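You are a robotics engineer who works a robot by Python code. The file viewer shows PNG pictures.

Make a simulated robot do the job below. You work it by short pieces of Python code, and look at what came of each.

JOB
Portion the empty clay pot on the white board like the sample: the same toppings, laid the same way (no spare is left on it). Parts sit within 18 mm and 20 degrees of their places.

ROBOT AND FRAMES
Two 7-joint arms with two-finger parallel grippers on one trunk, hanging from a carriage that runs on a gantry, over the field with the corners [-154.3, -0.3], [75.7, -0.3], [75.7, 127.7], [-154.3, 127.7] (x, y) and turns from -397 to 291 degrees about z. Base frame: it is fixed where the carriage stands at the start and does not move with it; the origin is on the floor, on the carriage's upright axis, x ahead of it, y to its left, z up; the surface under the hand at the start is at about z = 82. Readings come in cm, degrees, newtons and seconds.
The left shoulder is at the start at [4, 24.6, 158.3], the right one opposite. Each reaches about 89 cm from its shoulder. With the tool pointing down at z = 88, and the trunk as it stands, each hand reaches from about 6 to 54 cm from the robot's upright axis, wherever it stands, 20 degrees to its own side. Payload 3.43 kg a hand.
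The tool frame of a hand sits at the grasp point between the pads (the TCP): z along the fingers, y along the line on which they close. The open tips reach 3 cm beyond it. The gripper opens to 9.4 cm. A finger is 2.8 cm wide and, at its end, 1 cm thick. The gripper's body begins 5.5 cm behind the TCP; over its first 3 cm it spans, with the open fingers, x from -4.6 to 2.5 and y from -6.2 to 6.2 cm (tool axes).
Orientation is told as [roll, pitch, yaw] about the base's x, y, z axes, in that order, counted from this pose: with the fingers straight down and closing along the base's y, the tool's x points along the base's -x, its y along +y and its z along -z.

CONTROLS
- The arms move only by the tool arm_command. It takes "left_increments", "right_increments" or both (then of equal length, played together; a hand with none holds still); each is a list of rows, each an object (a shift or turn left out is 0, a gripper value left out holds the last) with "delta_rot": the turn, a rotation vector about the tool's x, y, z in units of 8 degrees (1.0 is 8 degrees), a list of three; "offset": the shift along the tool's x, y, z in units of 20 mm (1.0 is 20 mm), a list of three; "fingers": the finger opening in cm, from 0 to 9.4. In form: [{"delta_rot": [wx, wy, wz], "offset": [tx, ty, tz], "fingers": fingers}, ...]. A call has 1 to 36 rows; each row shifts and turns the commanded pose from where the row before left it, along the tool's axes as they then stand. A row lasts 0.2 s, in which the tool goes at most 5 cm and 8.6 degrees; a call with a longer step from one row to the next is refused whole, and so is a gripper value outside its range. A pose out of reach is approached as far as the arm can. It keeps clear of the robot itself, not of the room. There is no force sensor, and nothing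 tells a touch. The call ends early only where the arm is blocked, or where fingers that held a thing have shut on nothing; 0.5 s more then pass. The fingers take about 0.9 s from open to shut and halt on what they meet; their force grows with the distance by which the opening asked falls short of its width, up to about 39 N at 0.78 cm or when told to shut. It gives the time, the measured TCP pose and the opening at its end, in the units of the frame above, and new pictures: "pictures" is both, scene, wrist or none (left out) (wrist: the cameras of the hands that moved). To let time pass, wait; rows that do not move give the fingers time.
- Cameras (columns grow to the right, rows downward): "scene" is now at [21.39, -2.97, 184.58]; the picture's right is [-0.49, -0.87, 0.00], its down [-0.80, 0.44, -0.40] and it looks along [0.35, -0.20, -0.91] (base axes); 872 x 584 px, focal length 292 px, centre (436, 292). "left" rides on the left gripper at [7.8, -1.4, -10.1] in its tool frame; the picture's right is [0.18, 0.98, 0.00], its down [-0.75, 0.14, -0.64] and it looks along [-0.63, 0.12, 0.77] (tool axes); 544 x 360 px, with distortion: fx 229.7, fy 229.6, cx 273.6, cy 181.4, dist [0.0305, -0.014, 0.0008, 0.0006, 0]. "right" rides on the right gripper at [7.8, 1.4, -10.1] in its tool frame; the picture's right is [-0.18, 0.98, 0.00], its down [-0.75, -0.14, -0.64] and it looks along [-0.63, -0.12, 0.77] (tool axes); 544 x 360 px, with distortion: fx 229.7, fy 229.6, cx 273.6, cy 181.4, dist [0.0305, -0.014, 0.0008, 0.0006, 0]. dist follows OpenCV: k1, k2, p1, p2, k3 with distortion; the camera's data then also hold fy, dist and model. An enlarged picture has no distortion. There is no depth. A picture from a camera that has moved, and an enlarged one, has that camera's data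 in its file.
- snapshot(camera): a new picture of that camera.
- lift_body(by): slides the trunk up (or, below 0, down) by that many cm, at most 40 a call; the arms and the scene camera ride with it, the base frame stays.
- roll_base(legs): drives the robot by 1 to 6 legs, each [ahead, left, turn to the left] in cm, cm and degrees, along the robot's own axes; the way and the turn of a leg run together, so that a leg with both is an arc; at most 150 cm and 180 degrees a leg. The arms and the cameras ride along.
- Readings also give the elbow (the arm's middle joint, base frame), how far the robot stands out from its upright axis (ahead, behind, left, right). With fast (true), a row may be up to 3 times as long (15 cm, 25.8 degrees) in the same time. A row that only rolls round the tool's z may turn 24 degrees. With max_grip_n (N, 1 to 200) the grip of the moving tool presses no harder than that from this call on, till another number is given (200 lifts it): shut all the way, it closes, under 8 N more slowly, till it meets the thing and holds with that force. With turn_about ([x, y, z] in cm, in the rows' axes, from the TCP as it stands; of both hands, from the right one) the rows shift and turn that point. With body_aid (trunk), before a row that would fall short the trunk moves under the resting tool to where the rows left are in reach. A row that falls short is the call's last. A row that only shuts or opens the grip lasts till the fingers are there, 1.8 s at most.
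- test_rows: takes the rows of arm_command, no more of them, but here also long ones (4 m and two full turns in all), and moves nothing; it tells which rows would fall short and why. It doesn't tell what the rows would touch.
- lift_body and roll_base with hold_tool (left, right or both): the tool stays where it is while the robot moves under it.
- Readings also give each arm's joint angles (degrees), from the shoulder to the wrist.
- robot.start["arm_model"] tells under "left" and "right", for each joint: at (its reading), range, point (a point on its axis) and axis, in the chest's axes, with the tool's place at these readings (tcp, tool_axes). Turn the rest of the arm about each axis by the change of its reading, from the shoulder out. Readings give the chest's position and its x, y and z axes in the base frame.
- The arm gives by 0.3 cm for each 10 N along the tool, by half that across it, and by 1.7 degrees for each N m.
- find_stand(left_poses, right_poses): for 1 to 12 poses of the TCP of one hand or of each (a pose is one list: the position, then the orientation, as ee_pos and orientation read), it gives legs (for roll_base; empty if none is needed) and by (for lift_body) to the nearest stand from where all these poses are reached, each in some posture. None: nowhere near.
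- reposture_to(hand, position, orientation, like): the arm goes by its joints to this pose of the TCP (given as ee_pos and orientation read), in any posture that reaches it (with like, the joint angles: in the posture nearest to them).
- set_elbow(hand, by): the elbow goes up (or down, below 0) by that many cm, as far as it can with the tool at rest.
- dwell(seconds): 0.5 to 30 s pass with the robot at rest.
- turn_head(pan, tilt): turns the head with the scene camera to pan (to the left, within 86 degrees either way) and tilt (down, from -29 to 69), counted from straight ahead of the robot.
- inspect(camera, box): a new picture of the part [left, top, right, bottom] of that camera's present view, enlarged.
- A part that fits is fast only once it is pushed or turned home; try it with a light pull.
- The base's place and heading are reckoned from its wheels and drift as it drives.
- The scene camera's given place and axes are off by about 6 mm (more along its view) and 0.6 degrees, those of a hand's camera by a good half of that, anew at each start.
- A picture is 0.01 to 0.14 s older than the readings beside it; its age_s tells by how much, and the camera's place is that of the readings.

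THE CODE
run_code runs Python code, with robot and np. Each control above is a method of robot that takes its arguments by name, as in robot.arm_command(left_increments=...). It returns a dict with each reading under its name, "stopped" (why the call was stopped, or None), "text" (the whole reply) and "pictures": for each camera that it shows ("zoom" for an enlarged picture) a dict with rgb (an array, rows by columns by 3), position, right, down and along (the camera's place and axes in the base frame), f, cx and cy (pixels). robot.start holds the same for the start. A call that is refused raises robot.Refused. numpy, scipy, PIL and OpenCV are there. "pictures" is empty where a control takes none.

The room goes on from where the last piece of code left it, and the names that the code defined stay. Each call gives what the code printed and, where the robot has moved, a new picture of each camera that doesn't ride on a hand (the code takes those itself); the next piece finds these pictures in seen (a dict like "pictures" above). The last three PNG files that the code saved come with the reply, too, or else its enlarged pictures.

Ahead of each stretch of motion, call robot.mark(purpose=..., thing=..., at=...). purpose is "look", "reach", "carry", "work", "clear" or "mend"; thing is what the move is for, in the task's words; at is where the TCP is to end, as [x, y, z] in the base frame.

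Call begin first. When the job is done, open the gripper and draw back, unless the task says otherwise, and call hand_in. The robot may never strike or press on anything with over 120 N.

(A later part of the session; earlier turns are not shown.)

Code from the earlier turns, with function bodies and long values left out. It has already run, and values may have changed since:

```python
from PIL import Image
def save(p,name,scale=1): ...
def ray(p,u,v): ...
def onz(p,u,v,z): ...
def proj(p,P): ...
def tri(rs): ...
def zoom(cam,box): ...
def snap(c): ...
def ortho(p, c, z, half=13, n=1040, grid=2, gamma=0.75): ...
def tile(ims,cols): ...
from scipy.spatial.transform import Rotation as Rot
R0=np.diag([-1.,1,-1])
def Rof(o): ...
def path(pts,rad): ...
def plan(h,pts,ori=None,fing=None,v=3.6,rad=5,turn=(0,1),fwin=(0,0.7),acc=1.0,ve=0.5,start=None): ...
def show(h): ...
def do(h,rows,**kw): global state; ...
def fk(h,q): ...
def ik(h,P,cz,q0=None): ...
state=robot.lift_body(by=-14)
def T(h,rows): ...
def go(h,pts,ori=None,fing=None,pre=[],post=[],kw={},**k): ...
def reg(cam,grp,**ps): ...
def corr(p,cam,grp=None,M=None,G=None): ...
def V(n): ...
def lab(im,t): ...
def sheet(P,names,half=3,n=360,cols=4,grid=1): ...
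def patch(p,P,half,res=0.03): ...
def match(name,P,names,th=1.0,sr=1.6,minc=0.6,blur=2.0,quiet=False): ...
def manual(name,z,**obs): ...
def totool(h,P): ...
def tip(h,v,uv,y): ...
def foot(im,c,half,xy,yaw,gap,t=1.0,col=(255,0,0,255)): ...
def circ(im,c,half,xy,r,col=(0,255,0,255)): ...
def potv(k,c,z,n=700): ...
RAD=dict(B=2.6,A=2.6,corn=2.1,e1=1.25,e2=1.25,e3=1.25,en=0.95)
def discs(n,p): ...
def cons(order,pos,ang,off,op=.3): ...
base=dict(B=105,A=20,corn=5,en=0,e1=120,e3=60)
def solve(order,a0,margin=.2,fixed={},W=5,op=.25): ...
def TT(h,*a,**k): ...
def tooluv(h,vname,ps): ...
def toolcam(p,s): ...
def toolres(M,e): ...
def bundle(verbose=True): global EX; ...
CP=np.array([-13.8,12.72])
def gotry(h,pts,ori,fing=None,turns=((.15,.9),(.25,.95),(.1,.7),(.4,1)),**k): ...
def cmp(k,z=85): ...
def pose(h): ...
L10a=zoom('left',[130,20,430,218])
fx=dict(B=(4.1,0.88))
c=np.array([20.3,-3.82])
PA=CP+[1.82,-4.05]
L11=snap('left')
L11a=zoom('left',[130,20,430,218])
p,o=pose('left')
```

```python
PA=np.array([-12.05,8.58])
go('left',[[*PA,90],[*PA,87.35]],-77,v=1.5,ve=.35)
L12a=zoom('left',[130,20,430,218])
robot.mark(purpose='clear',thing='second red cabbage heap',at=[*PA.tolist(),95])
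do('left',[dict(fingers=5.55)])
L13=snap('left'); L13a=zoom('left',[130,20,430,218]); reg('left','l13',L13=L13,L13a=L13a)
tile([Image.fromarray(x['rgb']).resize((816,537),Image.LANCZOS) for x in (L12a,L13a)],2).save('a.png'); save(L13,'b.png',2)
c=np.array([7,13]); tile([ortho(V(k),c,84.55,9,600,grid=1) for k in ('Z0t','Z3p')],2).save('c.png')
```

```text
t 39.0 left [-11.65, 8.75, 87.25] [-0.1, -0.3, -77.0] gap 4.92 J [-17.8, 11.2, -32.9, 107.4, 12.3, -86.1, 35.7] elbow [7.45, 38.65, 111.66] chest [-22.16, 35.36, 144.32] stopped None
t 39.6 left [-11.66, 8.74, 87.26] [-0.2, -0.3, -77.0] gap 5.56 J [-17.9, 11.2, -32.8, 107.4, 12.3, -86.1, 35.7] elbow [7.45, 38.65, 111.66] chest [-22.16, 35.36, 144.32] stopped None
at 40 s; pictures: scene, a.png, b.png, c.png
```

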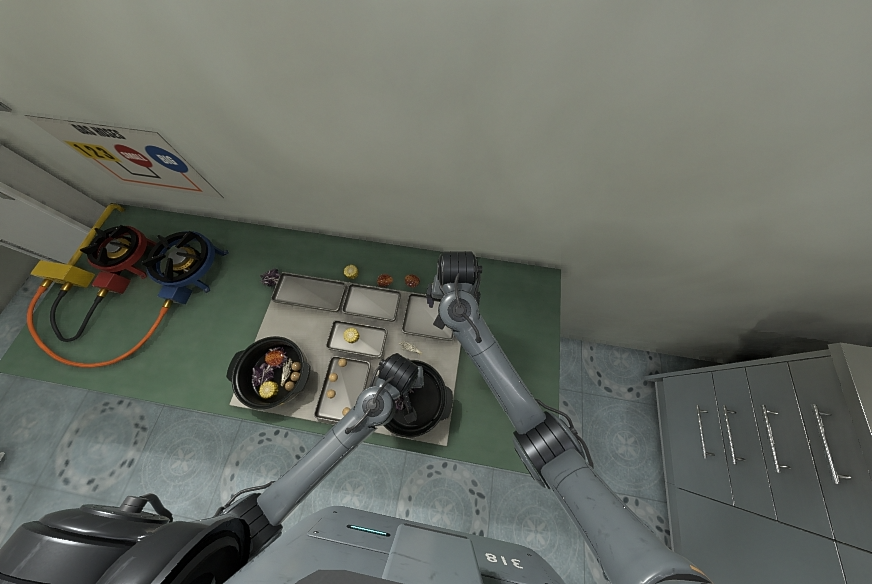

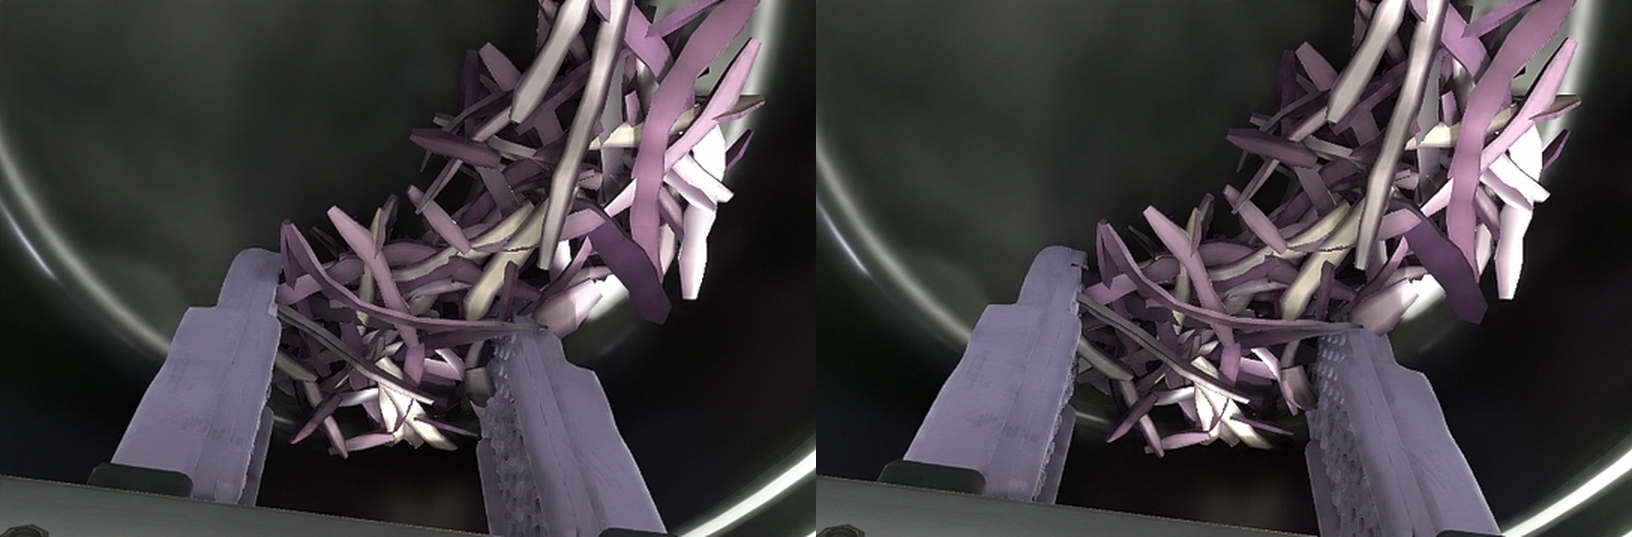

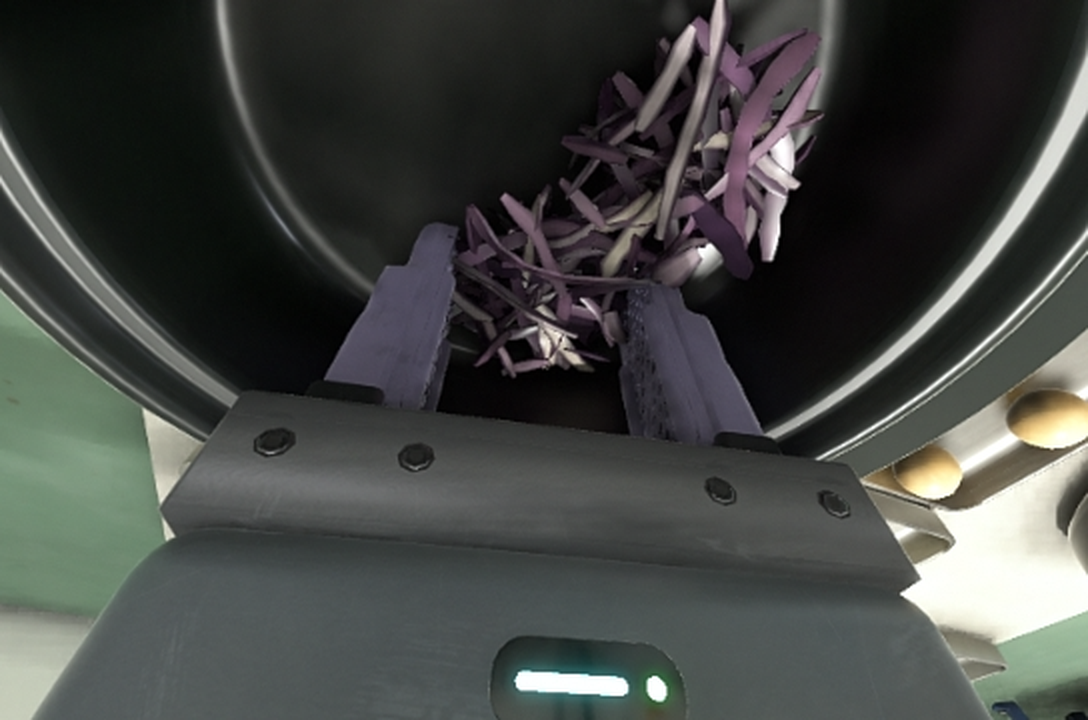

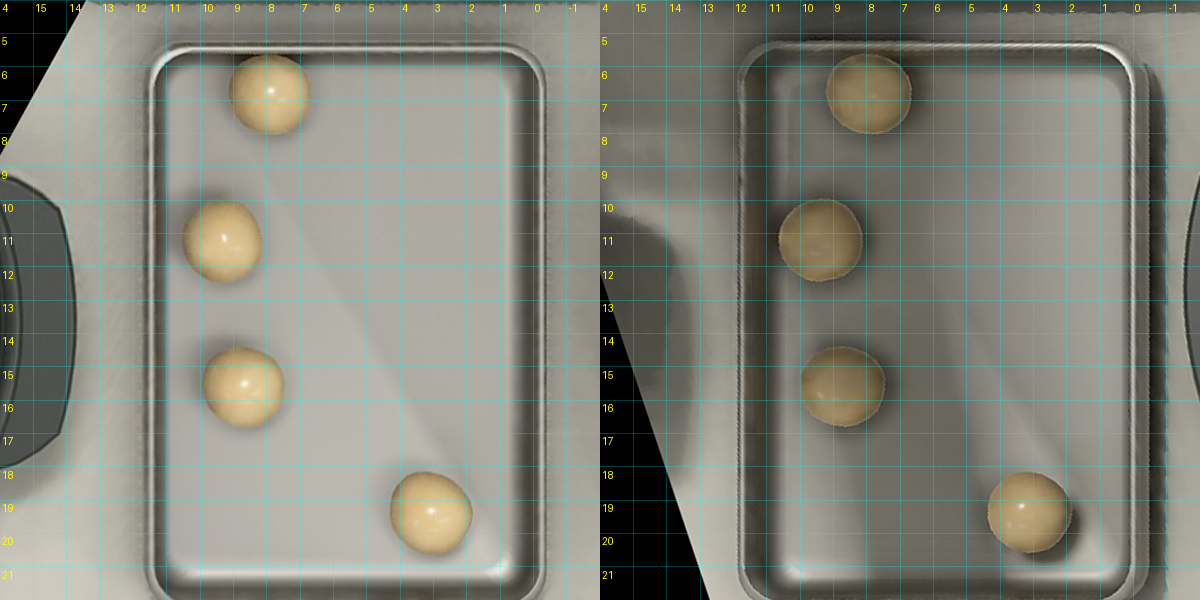

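```python
print(pose('left'))
RAD.update(B=2.53,A=2.53,e1=1.22,e2=1.22,e3=1.22,corn=2.07)
def cons(order,pos,ang,off,op=.3):
    out=[];lbl=[]
    for i,n in enumerate(order):
        p=pos[n];u=np.array([np.cos(ang[n]),np.sin(ang[n])]);w=np.array([-u[1],u[0]]);r=RAD[n];g=p+w*off[n];egg=n in('e1','e2','e3')
        for s in (-1,1):
            for b in (-1.4,1.4):
                out.append(7.7-np.linalg.norm(g+s*u*(r+op+1.0)+b*w));lbl.append((n,'wall lo'))
                out.append(8.0-np.linalg.norm(g+s*u*(r+op+1.55)+b*w));lbl.append((n,'wall hi'))
            c=g+s*u*(r+(op+1)/2)
            for m in order[:i]:
                for q,rr in discs(m,pos[m]):
                    d=np.abs([(q-c)@u,(q-c)@w])-[(op+1)/2,1.4]
                    out.append(np.linalg.norm(np.maximum(d,0))+min(d.max(),0)-rr);lbl.append((n,'finger',m))
        for m in order[:i]:
            for q,rr in discs(m,pos[m]):
                for q2,r2 in discs(n,p): out.append(np.linalg.norm(q-q2)-rr-r2);lbl.append((n,m))
        if n!='en': out.append((7.4 if egg else 7.1)-np.linalg.norm(p)-r);lbl.append((n,'flat'))
    return np.array(out),lbl
fx=dict(B=(4.1,0.88),A=(2.1,-3.85))
for o_,a in ((['corn','en','e1','e3','e2'],0),(['e1','e3','e2','corn','en'],0),(['corn','en','e2','e1','e3'],90),(['e2','e1','e3','corn','en'],90),(['corn','e2','e1','e3','en'],90)):
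    solve(['B','A']+o_,dict(base,e2=a),fixed=fx,margin=.3,op=.22)
```

```text
(array([-11.77,   8.72,  87.25]), array([ -0.17,  -0.24, -76.98]))
['B', 'A', 'corn', 'en', 'e1', 'e3', 'e2'] cost 4.60
   B [4.1  0.88] d0.48 a82 o-0.0 | A [ 2.1  -3.85] d0.30 a55 o-0.0 | corn [0.52 5.05] d0.29 a7 o-0.4 | en [-1.32 -0.43] d0.73 a0 o0.5 | e1 [-4.6  -2.67] d0.00 a116 o-0.0 | e3 [-4.61  2.86] d0.01 a56 o-0.0 | e2 [-4.86  0.13] d0.44 a-6 o0.3
    [(('corn', 'flat'), -0.04), (('en', 'A'), 0.02), (('e2', 'wall hi'), 0.04), (('e2', 'wall hi'), 0.04), (('en', 'A'), 0.1), (('e2', 'finger', 'en'), 0.11), (('e2', 'finger', 'en'), 0.14), (('e2', 'finger', 'en'), 0.19), (('e2', 'finger', 'en'), 0.21), (('en', 'corn'), 0.23), (('corn', 'wall hi'), 0.25), (('corn', 'finger', 'B'), 0.25)]
['B', 'A', 'e1', 'e3', 'e2', 'corn', 'en'] cost 2.56
   B [4.1  0.88] d0.48 a60 o0.0 | A [ 2.1  -3.85] d0.30 a58 o-0.0 | e1 [-4.32 -2.85] d0.33 a119 o0.0 | e3 [-4.61  2.85] d0.00 a53 o-0.0 | e2 [-4.83  0.08] d0.47 a13 o-0.5 | corn [0.5  5.04] d0.29 a7 o-0.4 | en [-1.43 -0.38] d0.64 a0 o0.4
    [(('corn', 'flat'), -0.03), (('en', 'finger', 'e2'), 0.01), (('e2', 'wall hi'), 0.04), (('en', 'A'), 0.14), (('en', 'A'), 0.23), (('en', 'corn'), 0.25), (('corn', 'wall hi'), 0.25), (('corn', 'finger', 'B'), 0.26), (('e2', 'wall hi'), 0.28), (('e2', 'wall lo'), 0.28), (('corn', 'wall lo'), 0.29), (('e2', 'finger', 'e1'), 0.3)]
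['B', 'A', 'corn', 'en', 'e2', 'e1', 'e3'] cost 1.50
   B [4.1  0.88] d0.48 a87 o-0.0 | A [ 2.1  -3.85] d0.30 a-21 o-0.0 | corn [0.63 5.02] d0.24 a8 o-0.4 | en [-1.55 -0.13] d0.67 a0 o0.1 | e2 [-6.11  0.06] d0.81 a89 o-0.5 | e1 [-4.14 -3.32] d0.79 a127 o0.3 | e3 [-4.21  3.46] d0.73 a57 o-0.0
    [(('corn', 'flat'), -0.03), (('e2', 'flat'), 0.07), (('corn', 'finger', 'B'), 0.2), (('e1', 'wall lo'), 0.21), (('e1', 'finger', 'en'), 0.21), (('corn', 'wall hi'), 0.21), (('e1', 'finger', 'e2'), 0.22), (('e3', 'finger', 'e2'), 0.22), (('en', 'corn'), 0.24), (('e3', 'finger', 'corn'), 0.26), (('corn', 'wall lo'), 0.26), (('e3', 'wall lo'), 0.26)]
['B', 'A', 'e2', 'e1', 'e3', 'corn', 'en'] cost 0.73
   B [4.1  0.88] d0.48 a71 o0.0 | A [ 2.1  -3.85] d0.30 a29 o0.0 | e2 [-6.07  0.09] d0.77 a89 o-0.5 | e1 [-4.25 -3.38] d0.79 a118 o-0.2 | e3 [-4.24  3.55] d0.79 a61 o-0.3 | corn [0.45 4.68] d0.21 a10 o-0.1 | en [-1.84 -0.47] d0.24 a0 o0.2
    [(('e2', 'flat'), 0.11), (('e3', 'finger', 'e2'), 0.26), (('e1', 'finger', 'e2'), 0.26), (('corn', 'wall hi'), 0.29), (('corn', 'finger', 'B'), 0.3), (('corn', 'finger', 'e3'), 0.3), (('en', 'e1'), 0.3), (('e3', 'wall lo'), 0.3), (('e2', 'wall lo'), 0.3), (('e2', 'wall lo'), 0.3), (('en', 'finger', 'A'), 0.3), (('en', 'e1'), 0.3)]
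['B', 'A', 'corn', 'e2', 'e1', 'e3', 'en'] cost 0.83
   B [4.1  0.88] d0.48 a124 o0.0 | A [ 2.1  -3.85] d0.30 a65 o-0.0 | corn [0.62 4.32] d0.46 a16 o-0.0 | e2 [-6.09  0.03] d0.79 a90 o-0.5 | e1 [-4.27 -3.43] d0.83 a118 o-0.2 | e3 [-4.26  3.48] d0.72 a63 o-0.3 | en [-1.85 -0.54] d0.19 a0 o0.3
    [(('e2', 'flat'), 0.09), (('e3', 'finger', 'e2'), 0.24), (('e1', 'finger', 'e2'), 0.25), (('corn', 'wall hi'), 0.26), (('e3', 'finger', 'corn'), 0.27), (('corn', 'finger', 'B'), 0.27), (('e3', 'wall lo'), 0.27), (('e3', 'wall hi'), 0.29), (('corn', 'B'), 0.3), (('en', 'e1'), 0.3), (('e2', 'wall lo'), 0.3), (('e2', 'wall lo'), 0.3)]
at 40 s; pictures: none, as the robot has not moved
```

```python
E=np.array([7.94,6.8]); c=E+[0,.5]; p,o=pose('left')
robot.mark(purpose='reach',thing='first egg in the tray',at=[*c.tolist(),87.0])
gotry('left',[[p[0],p[1],95.2],[*c,95.2],[*c,89.8]],-90,3.8,fwin=(.35,1),rad=3.5,turns=((.25,.9),(.4,1)))
L14=snap('left'); L14a=zoom('left',[170,20,390,165]); reg('left','l14',L14=L14,L14a=L14a)
Z6p=zoom('scene',[350,360,470,440]); reg('scene','s3',Z6p=Z6p)
print(pose('left'))
def VH(h,q):
    # the picture's camera, put at the averaged pose of the hand
    p,o=pose(h);R=Rof(o);t=toolcam(q,-1 if h=='left' else 1);t.update(position=p+R@t['position'],right=R@t['right'],down=R@t['down'],along=R@t['along']);return corr(t,h)
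tile([circ(foot(ortho(VH('left',L14a),c,z,4,640,grid=1),c,4,c,-90,3.8),c,4,E,1.22) for z in (84.57,85.1)],2).save('a.png')
cmp('Z6p').save('b.png'); save(L14,'c.png',2)
```

```text
t 42.7 left [8.03, 7.26, 89.87] [0.4, 0.4, -90.1] gap 3.75 J [-24.7, -3.8, 9.1, 114.5, 8.9, -89.8, -18.2] elbow [0.69, 42.49, 112.33] chest [-22.16, 35.36, 144.32] stopped None
(array([ 8.03,  7.31, 89.88]), array([  0.43,   0.43, -90.06]))
at 43 s; pictures: scene, a.png, b.png, c.png
```

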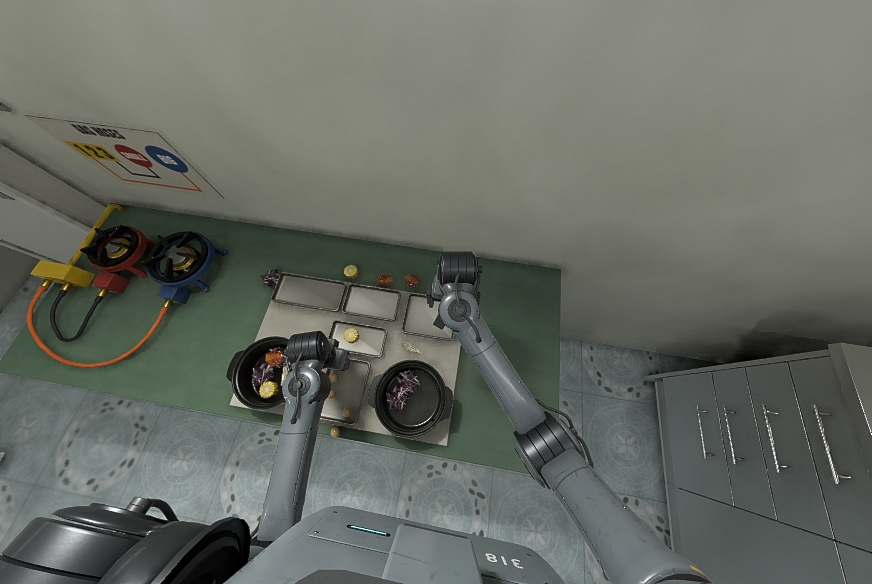

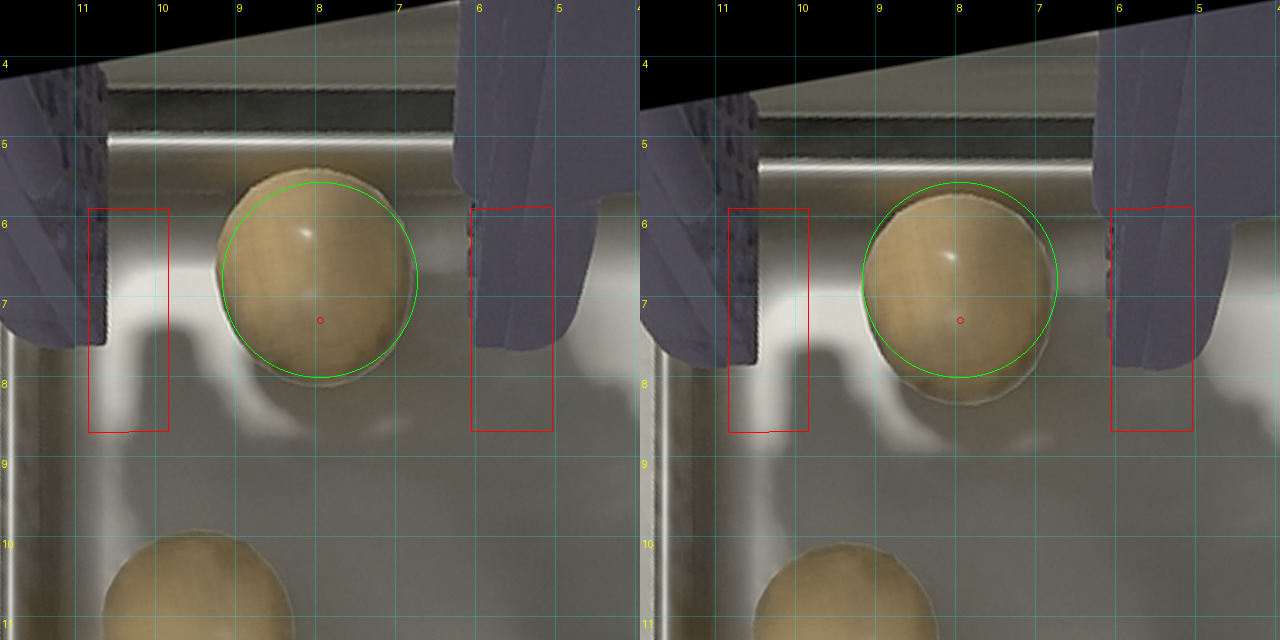

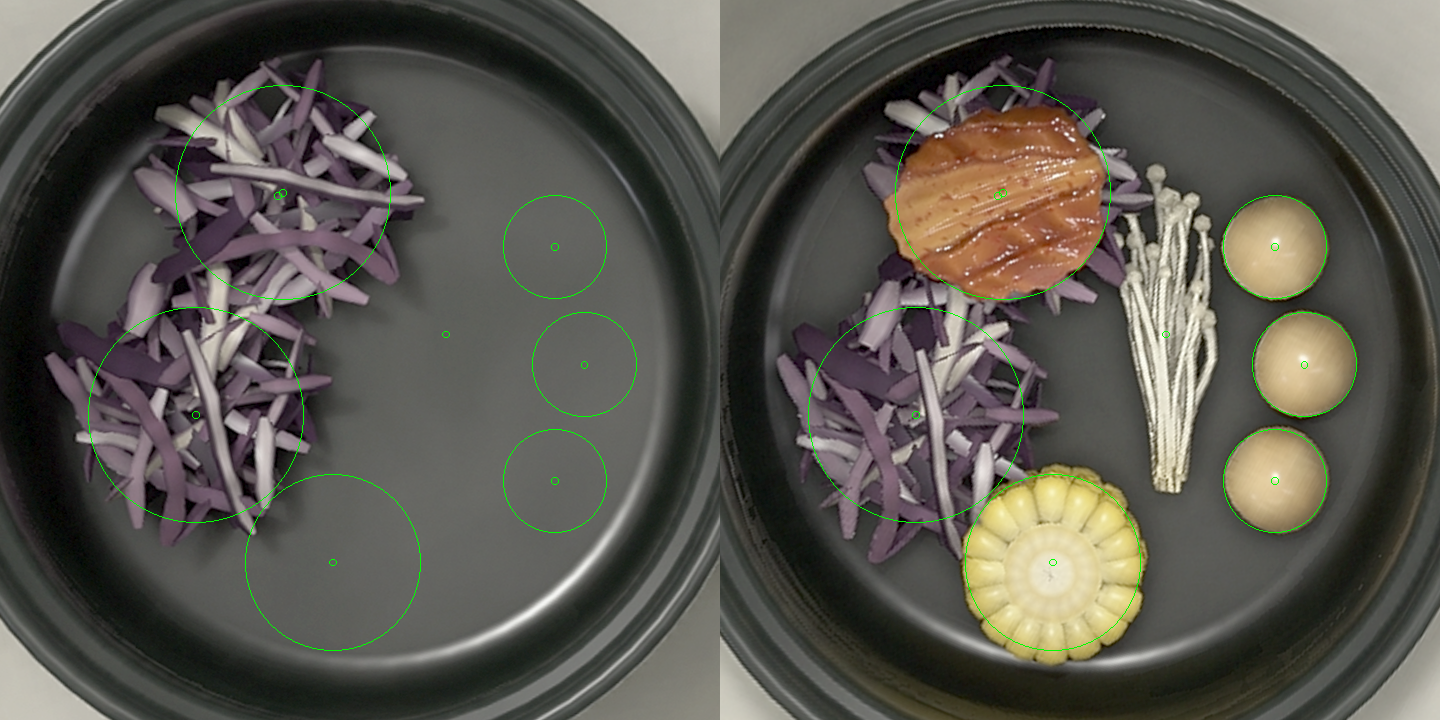

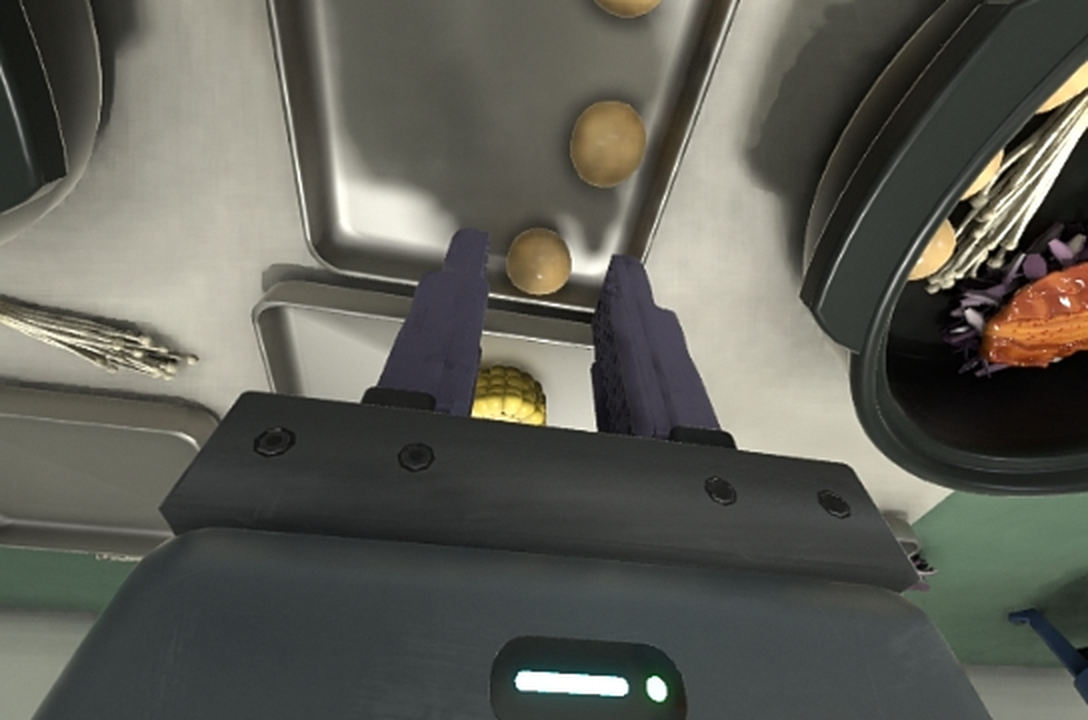

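```python
c=np.array([8.0,7.28])
go('left',[[*c,87.0]],-90,3.4,v=1.2,ve=.35)
do('left',[dict(fingers=0)],max_grip_n=6); print(pose('left'))
L15a=zoom('left',[190,70,350,176]); save(L15a,'b.png',2)
p,o=pose('left')
foot(ortho(VH('left',L15a),p[:2],84.57,3,640,grid=1),p[:2],3,p[:2],o[2],state['left_finger_gap']).save('a.png')
```

```text
t 43.8 left [7.91, 7.23, 87.14] [0.0, -0.2, -90.1] gap 3.41 J [-23.8, -5.7, 10.8, 109.6, 8.1, -84.9, -19.7] elbow [-0.26, 42.24, 112.37] chest [-22.17, 35.36, 144.32] stopped None
t 45.2 left [7.92, 7.22, 87.15] [0.0, -0.2, -90.1] gap 2.24 J [-23.8, -5.7, 10.8, 109.6, 8.1, -84.9, -19.7] elbow [-0.26, 42.24, 112.37] chest [-22.16, 35.36, 144.32] stopped None
(array([ 7.88,  7.31, 87.03]), array([ -0.02,  -0.14, -90.03]))
at 45 s; pictures: scene, b.png, a.png
```

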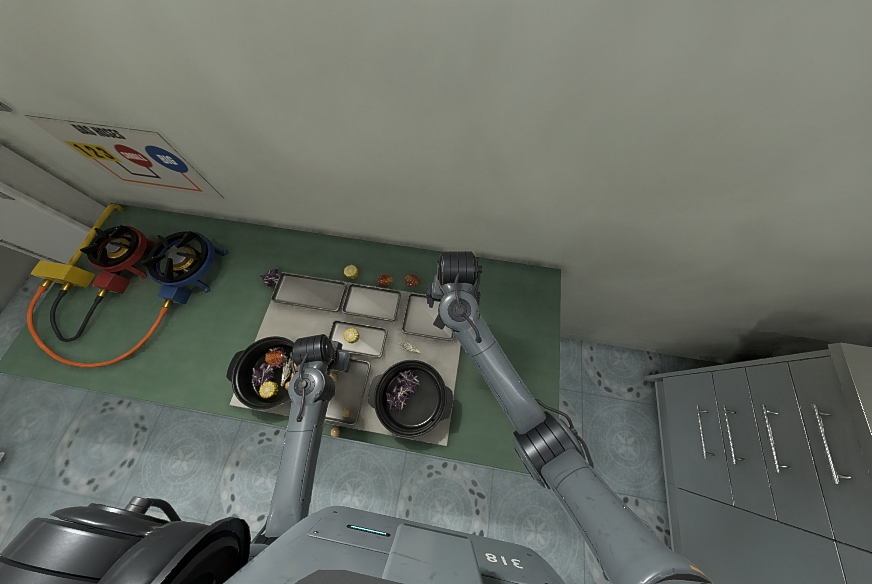

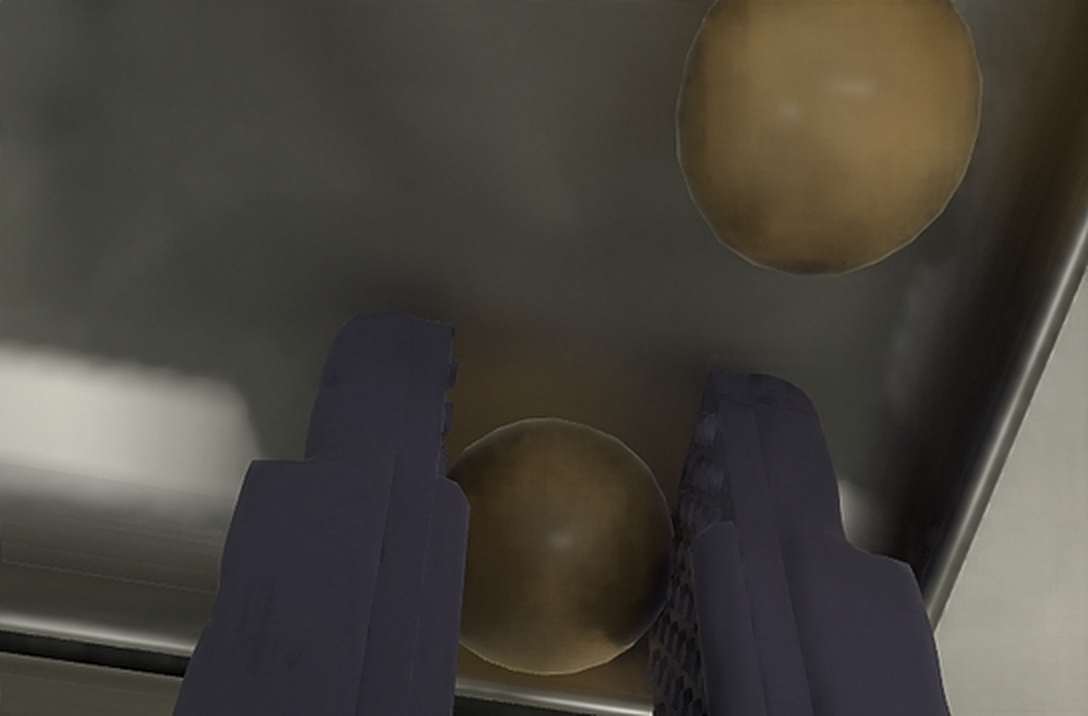

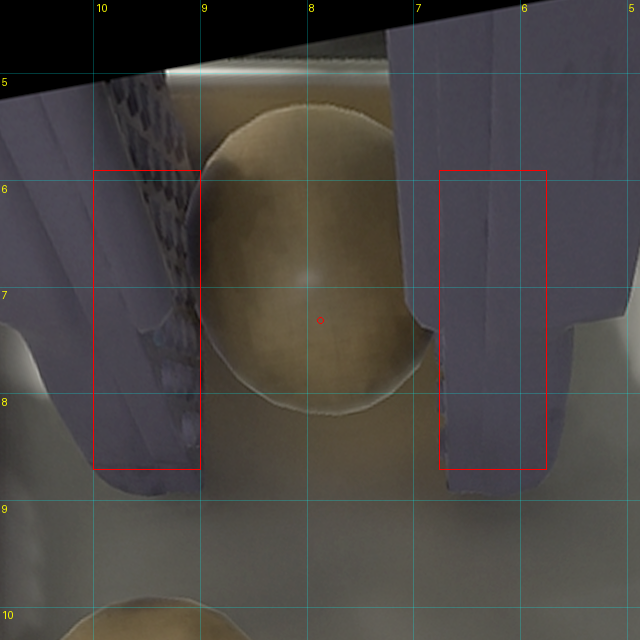

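```python
P2=CP+[-5.5,0.1]; p,o=pose('left')
robot.mark(purpose='carry',thing='middle egg into the clay pot',at=[*P2.tolist(),87.7])
gotry('left',[[p[0],p[1],95.3],[*P2,95.3],[*P2,89.6]],-180,rad=4,turns=((.15,.85),(.2,.9),(.3,.9)))
L16=snap('left'); L16a=zoom('left',[190,70,350,176]); print(pose('left')); p,o=pose('left')
def potc(h,q,gap,z=90.1,n=800,t=1.55):
    p,o=pose(h);im=ortho(VH(h,q),CP,z,11.5,n,grid=2,gamma=.6); circ(im,CP,11.5,CP,9.43); circ(im,CP,11.5,CP,8.0); circ(im,CP,11.5,CP,.1); return foot(im,CP,11.5,p[:2],o[2],gap,t)
save(L16,'a.png',2); potc('left',L16,2.8).save('b.png'); save(L16a,'c.png',2)
```

```text
t 49.5 left [-19.1, 12.85, 89.66] [0.3, -0.2, -179.9] gap 2.24 J [-13.3, 12.1, -42.0, 108.9, -20.6, -90.7, -25.3] elbow [7.5, 36.32, 111.14] chest [-22.16, 35.36, 144.32] stopped None
(array([-19.24,  12.81,  89.62]), array([   0.28,   -0.17, -179.89]))
at 49 s; pictures: scene, a.png, b.png, c.png
```

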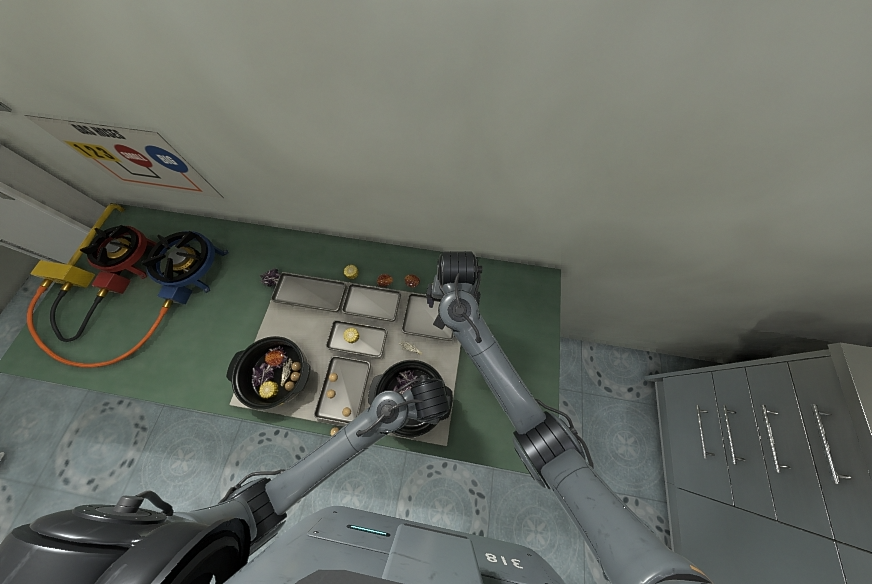

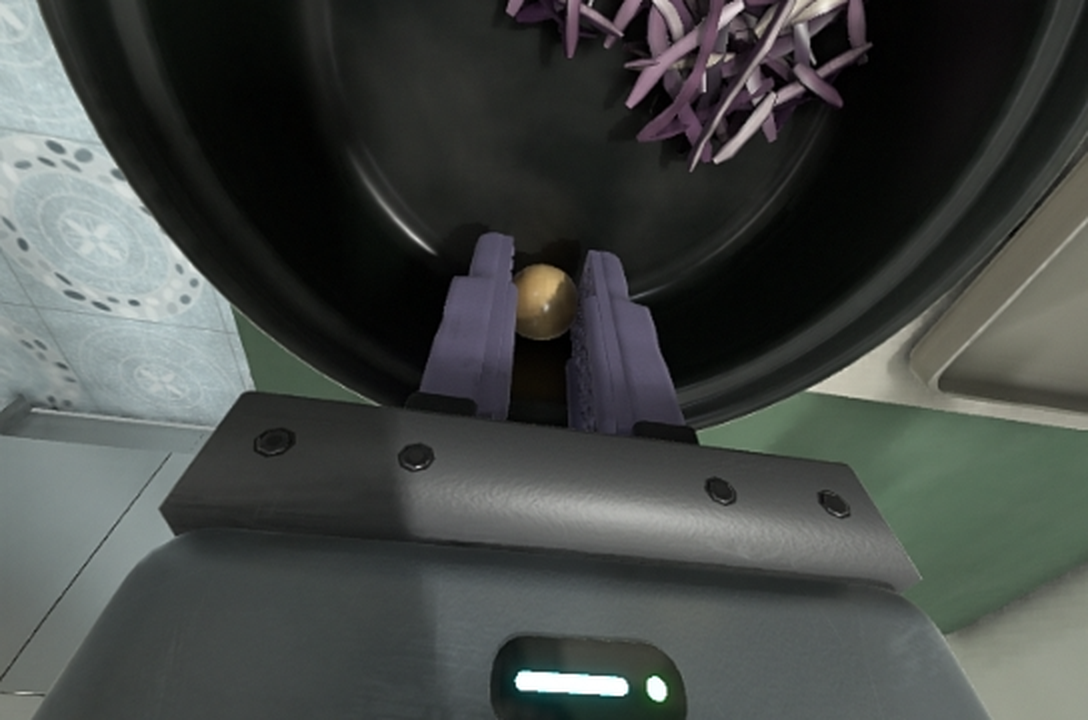

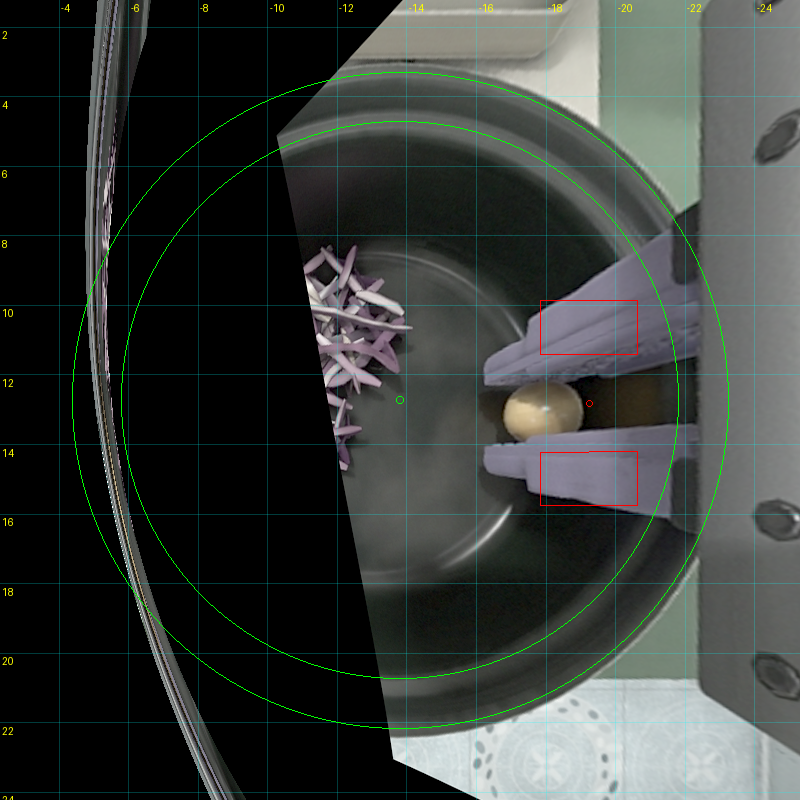

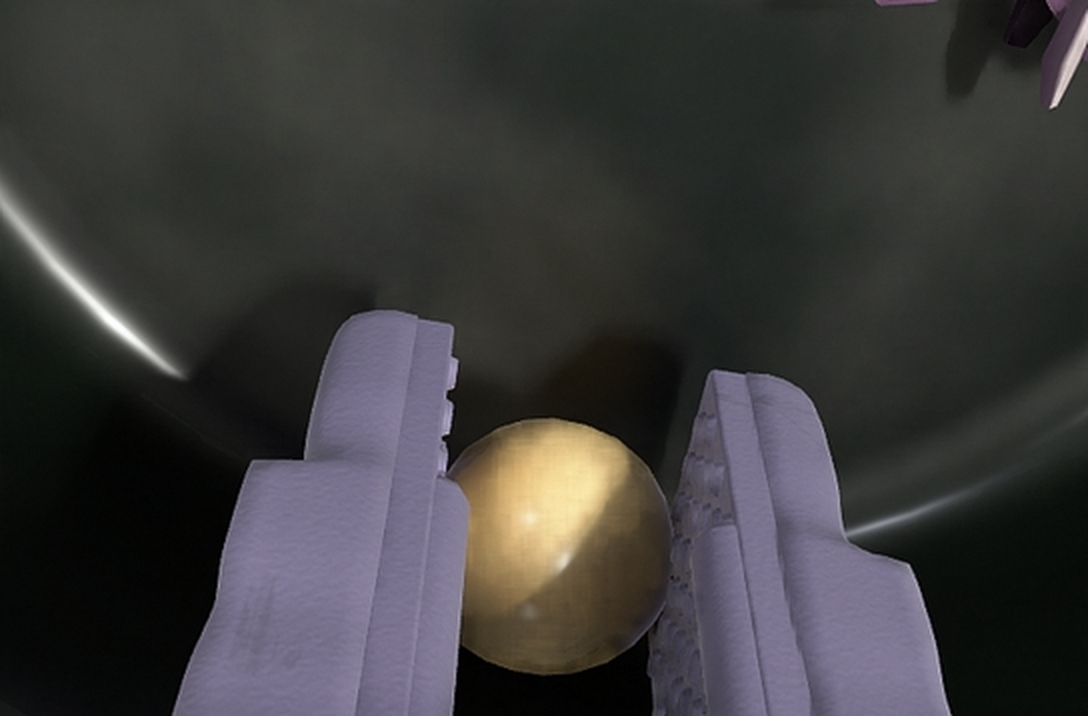

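```python
go('left',[[*P2,87.68]],-180,v=.8,ve=.3)
L17a=zoom('left',[190,70,350,176]); print(pose('left'))
robot.mark(purpose='clear',thing='middle egg',at=[*P2.tolist(),95])
do('left',[dict(fingers=2.85)])
L18a=zoom('left',[190,70,350,176]); L18=snap('left')
def two(a,b): return tile([Image.fromarray(x['rgb']).resize((816,537),Image.LANCZOS) for x in (a,b)],2)
two(L17a,L18a).save('a.png')
```

```text
t 50.4 left [-19.3, 12.68, 87.79] [-0.2, -0.2, -179.9] gap 2.24 J [-12.3, 12.2, -42.6, 105.5, -20.4, -88.1, -24.9] elbow [7.5, 36.24, 111.0] chest [-22.16, 35.35, 144.32] stopped None
(array([-19.35,  12.7 ,  87.79]), array([  -0.22,   -0.1 , -179.92]))
t 51.2 left [-19.3, 12.7, 87.79] [-0.2, -0.2, -179.9] gap 2.85 J [-12.4, 12.2, -42.6, 105.5, -20.4, -88.1, -24.9] elbow [7.47, 35.9, 111.26] chest [-22.16, 35.36, 144.32] stopped None
at 51 s; pictures: scene, a.png
```

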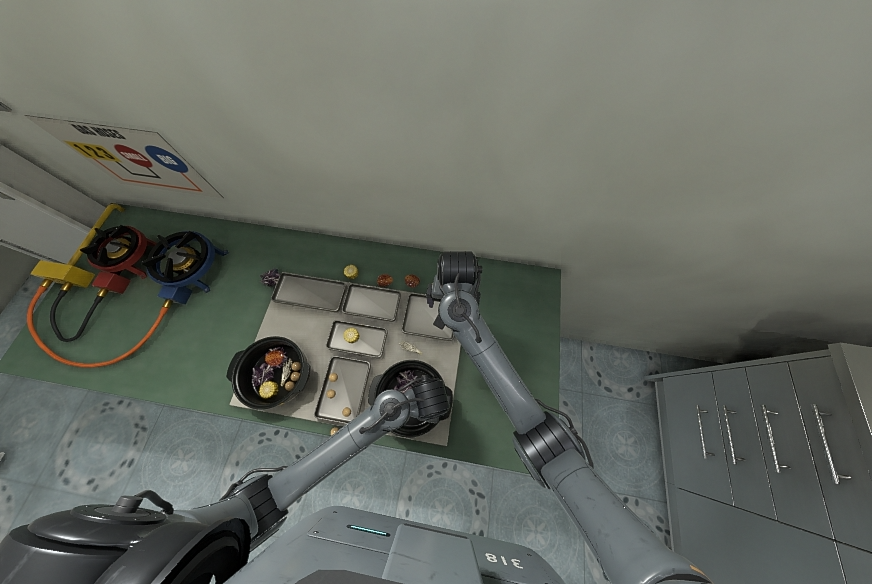

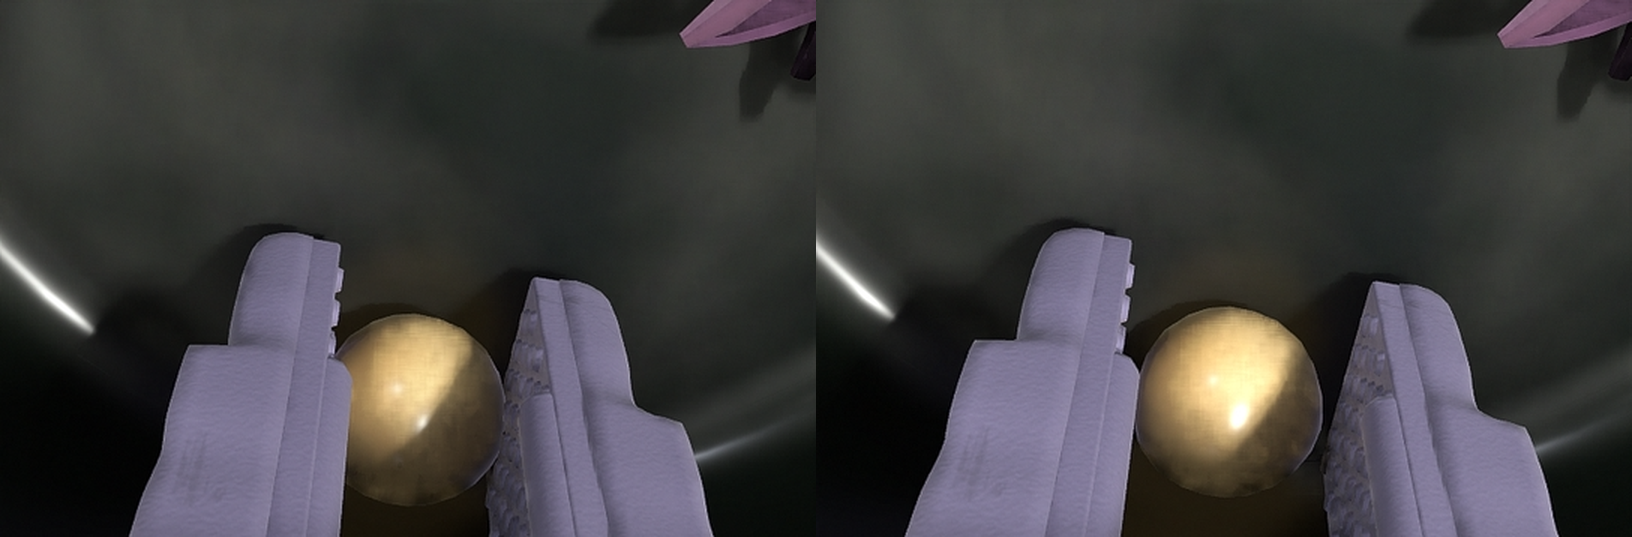

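```python
E=np.array([8.72,15.6]); c=E+[.35,0]; p,o=pose('left')
robot.mark(purpose='reach',thing='second egg in the tray',at=[*c.tolist(),87.0])
gotry('left',[[p[0],p[1],95.2],[*c,95.2],[*c,89.8]],-180,3.3,fwin=(.35,1),rad=3.5,turns=((.25,.9),),ve=.35)
L19=snap('left'); L19a=zoom('left',[150,20,400,185]); print(pose('left'))
Z7p=zoom('scene',[350,360,470,440]); reg('scene','s3',Z7p=Z7p)
cc=c+[0,-2]
tile([circ(foot(ortho(VH('left',L19a),cc,z,5,700,grid=1),cc,5,c,-180,3.3),cc,5,E,1.2) for z in (84.55,85.1)],2).save('a.png')
cmp('Z7p',85.2).save('b.png'); save(L19,'c.png',2)
```

```text
t 56.0 left [9.04, 15.6, 89.82] [-0.2, 0.2, -179.9] gap 3.33 J [-31.5, -10.0, 6.7, 119.2, 58.1, -83.9, -158.3] elbow [-2.72, 46.05, 114.39] chest [-22.02, 35.38, 144.44] stopped None
(array([ 9.04, 15.64, 89.71]), array([  -0.23,    0.27, -179.91]))
at 56 s; pictures: scene, a.png, b.png, c.png
```

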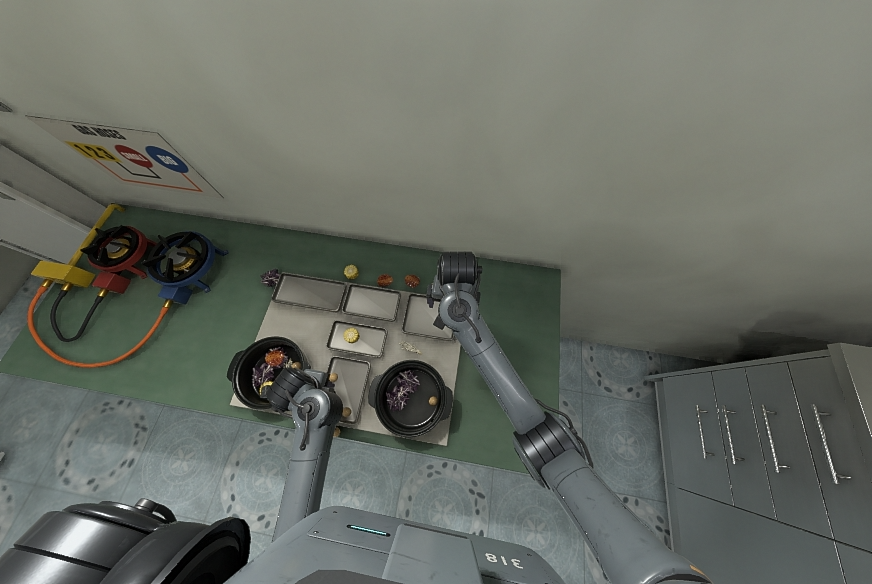

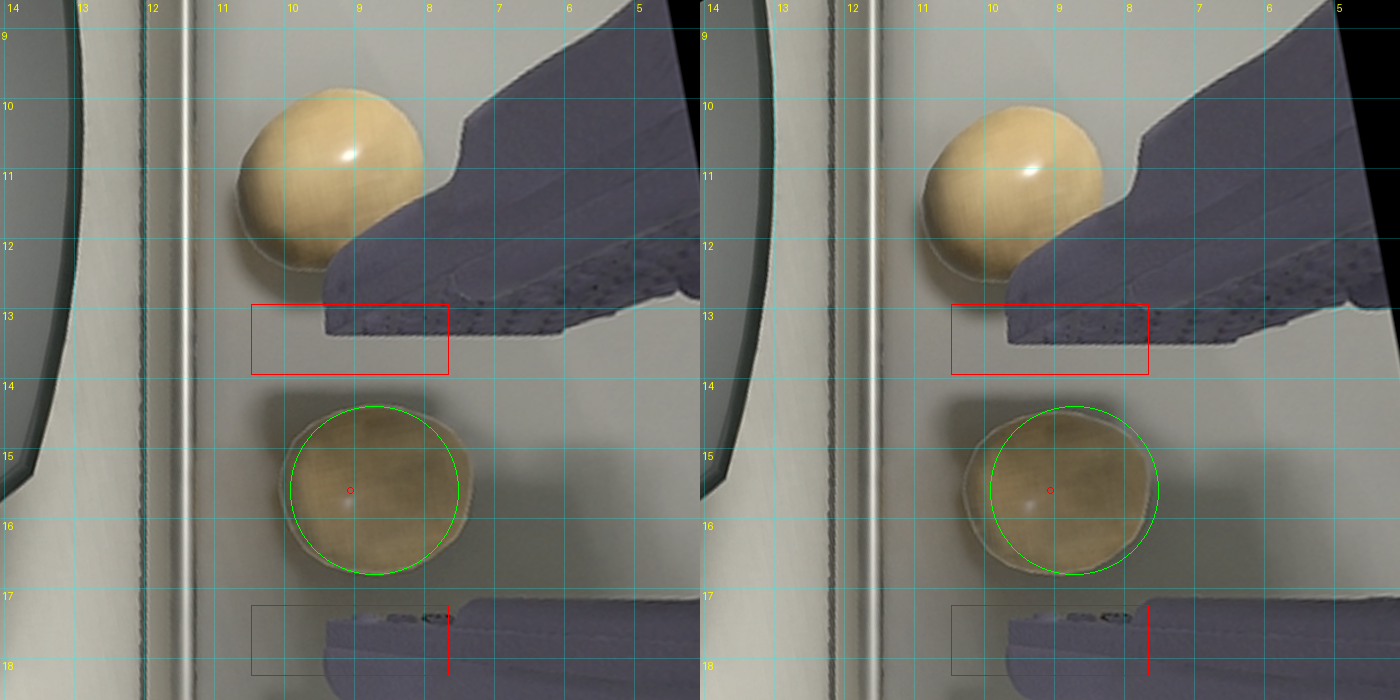

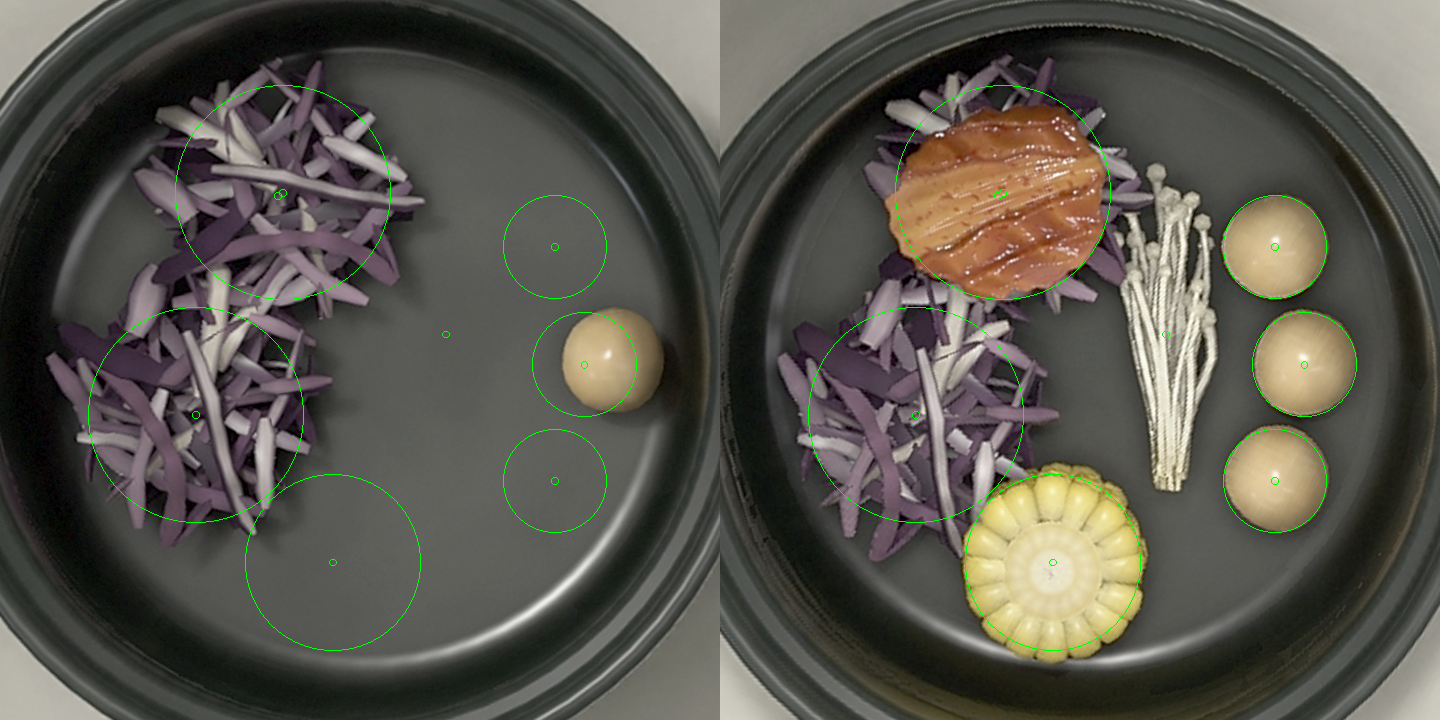

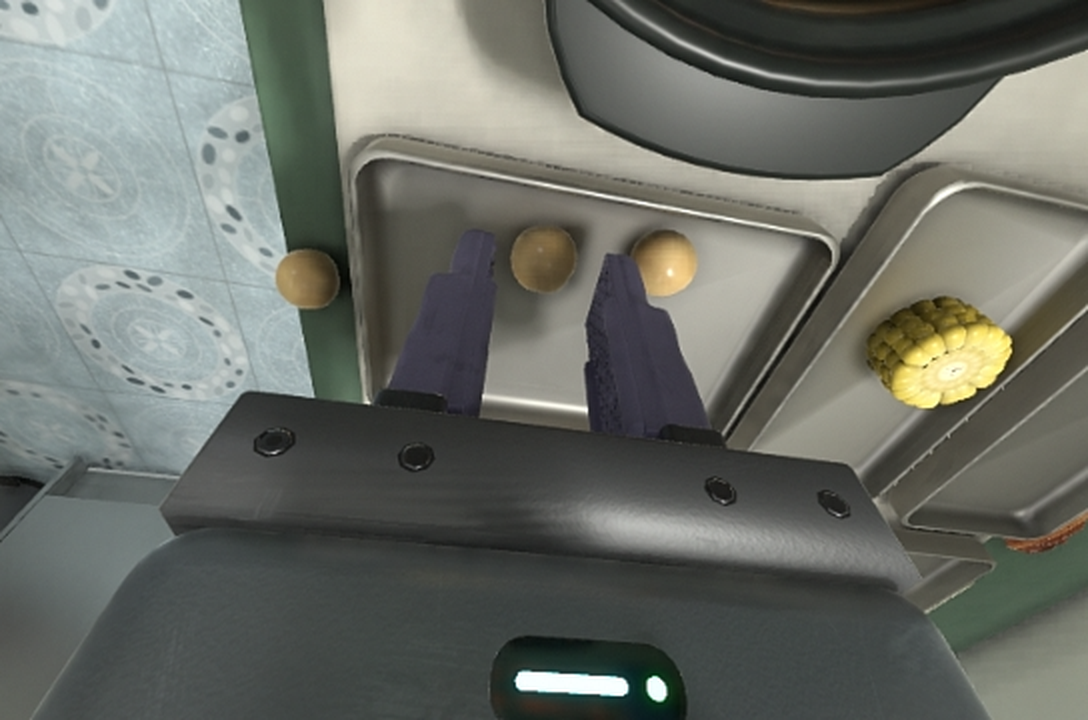

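```python
c=np.array([9.02,15.6])
go('left',[[*c,87.0]],-180,v=1.2,ve=.35)
do('left',[dict(fingers=0)],max_grip_n=6); print(pose('left'))
L20a=zoom('left',[190,70,350,176]); p,o=pose('left')
foot(ortho(VH('left',L20a),p[:2],84.55,3,640,grid=1),p[:2],3,p[:2],o[2],state['left_finger_gap']).save('a.png'); two(L15a,L20a).save('b.png')
fx=dict(B=(4.1,0.88),A=(2.1,-3.85),e2=(-5.97,0.0)); RAD.update(e1=1.19,e2=1.19,e3=1.19)
solve(['B','A','e2','e1','e3','corn','en'],dict(base,e2=90),fixed=fx,margin=.3,op=.25)
```

```text
Traceback (most recent call last):
  File "code40", line 3, in <module>
    go('left',[[*c,87.0]],-180,v=1.2,ve=.35)
    ~~^^^^^^^^^^^^^^^^^^^^^^^^^^^^^^^^^^^^^^
  File "code14", line 5, in go
    if 'every row is in reach' not in t: raise RuntimeError(t)
                                         ^^^^^^^^^^^^^^^^^^^^^
RuntimeError: left hand would fall short: row 1, 2, 3, 4 (row 1: the arm would meet the robot's body; short by 0.6 cm and 0.0 degrees; another posture of the arm reaches the last pose; with body_aid the robot looks for a place from which the rows are in reach)
at 56 s; pictures: scene
```

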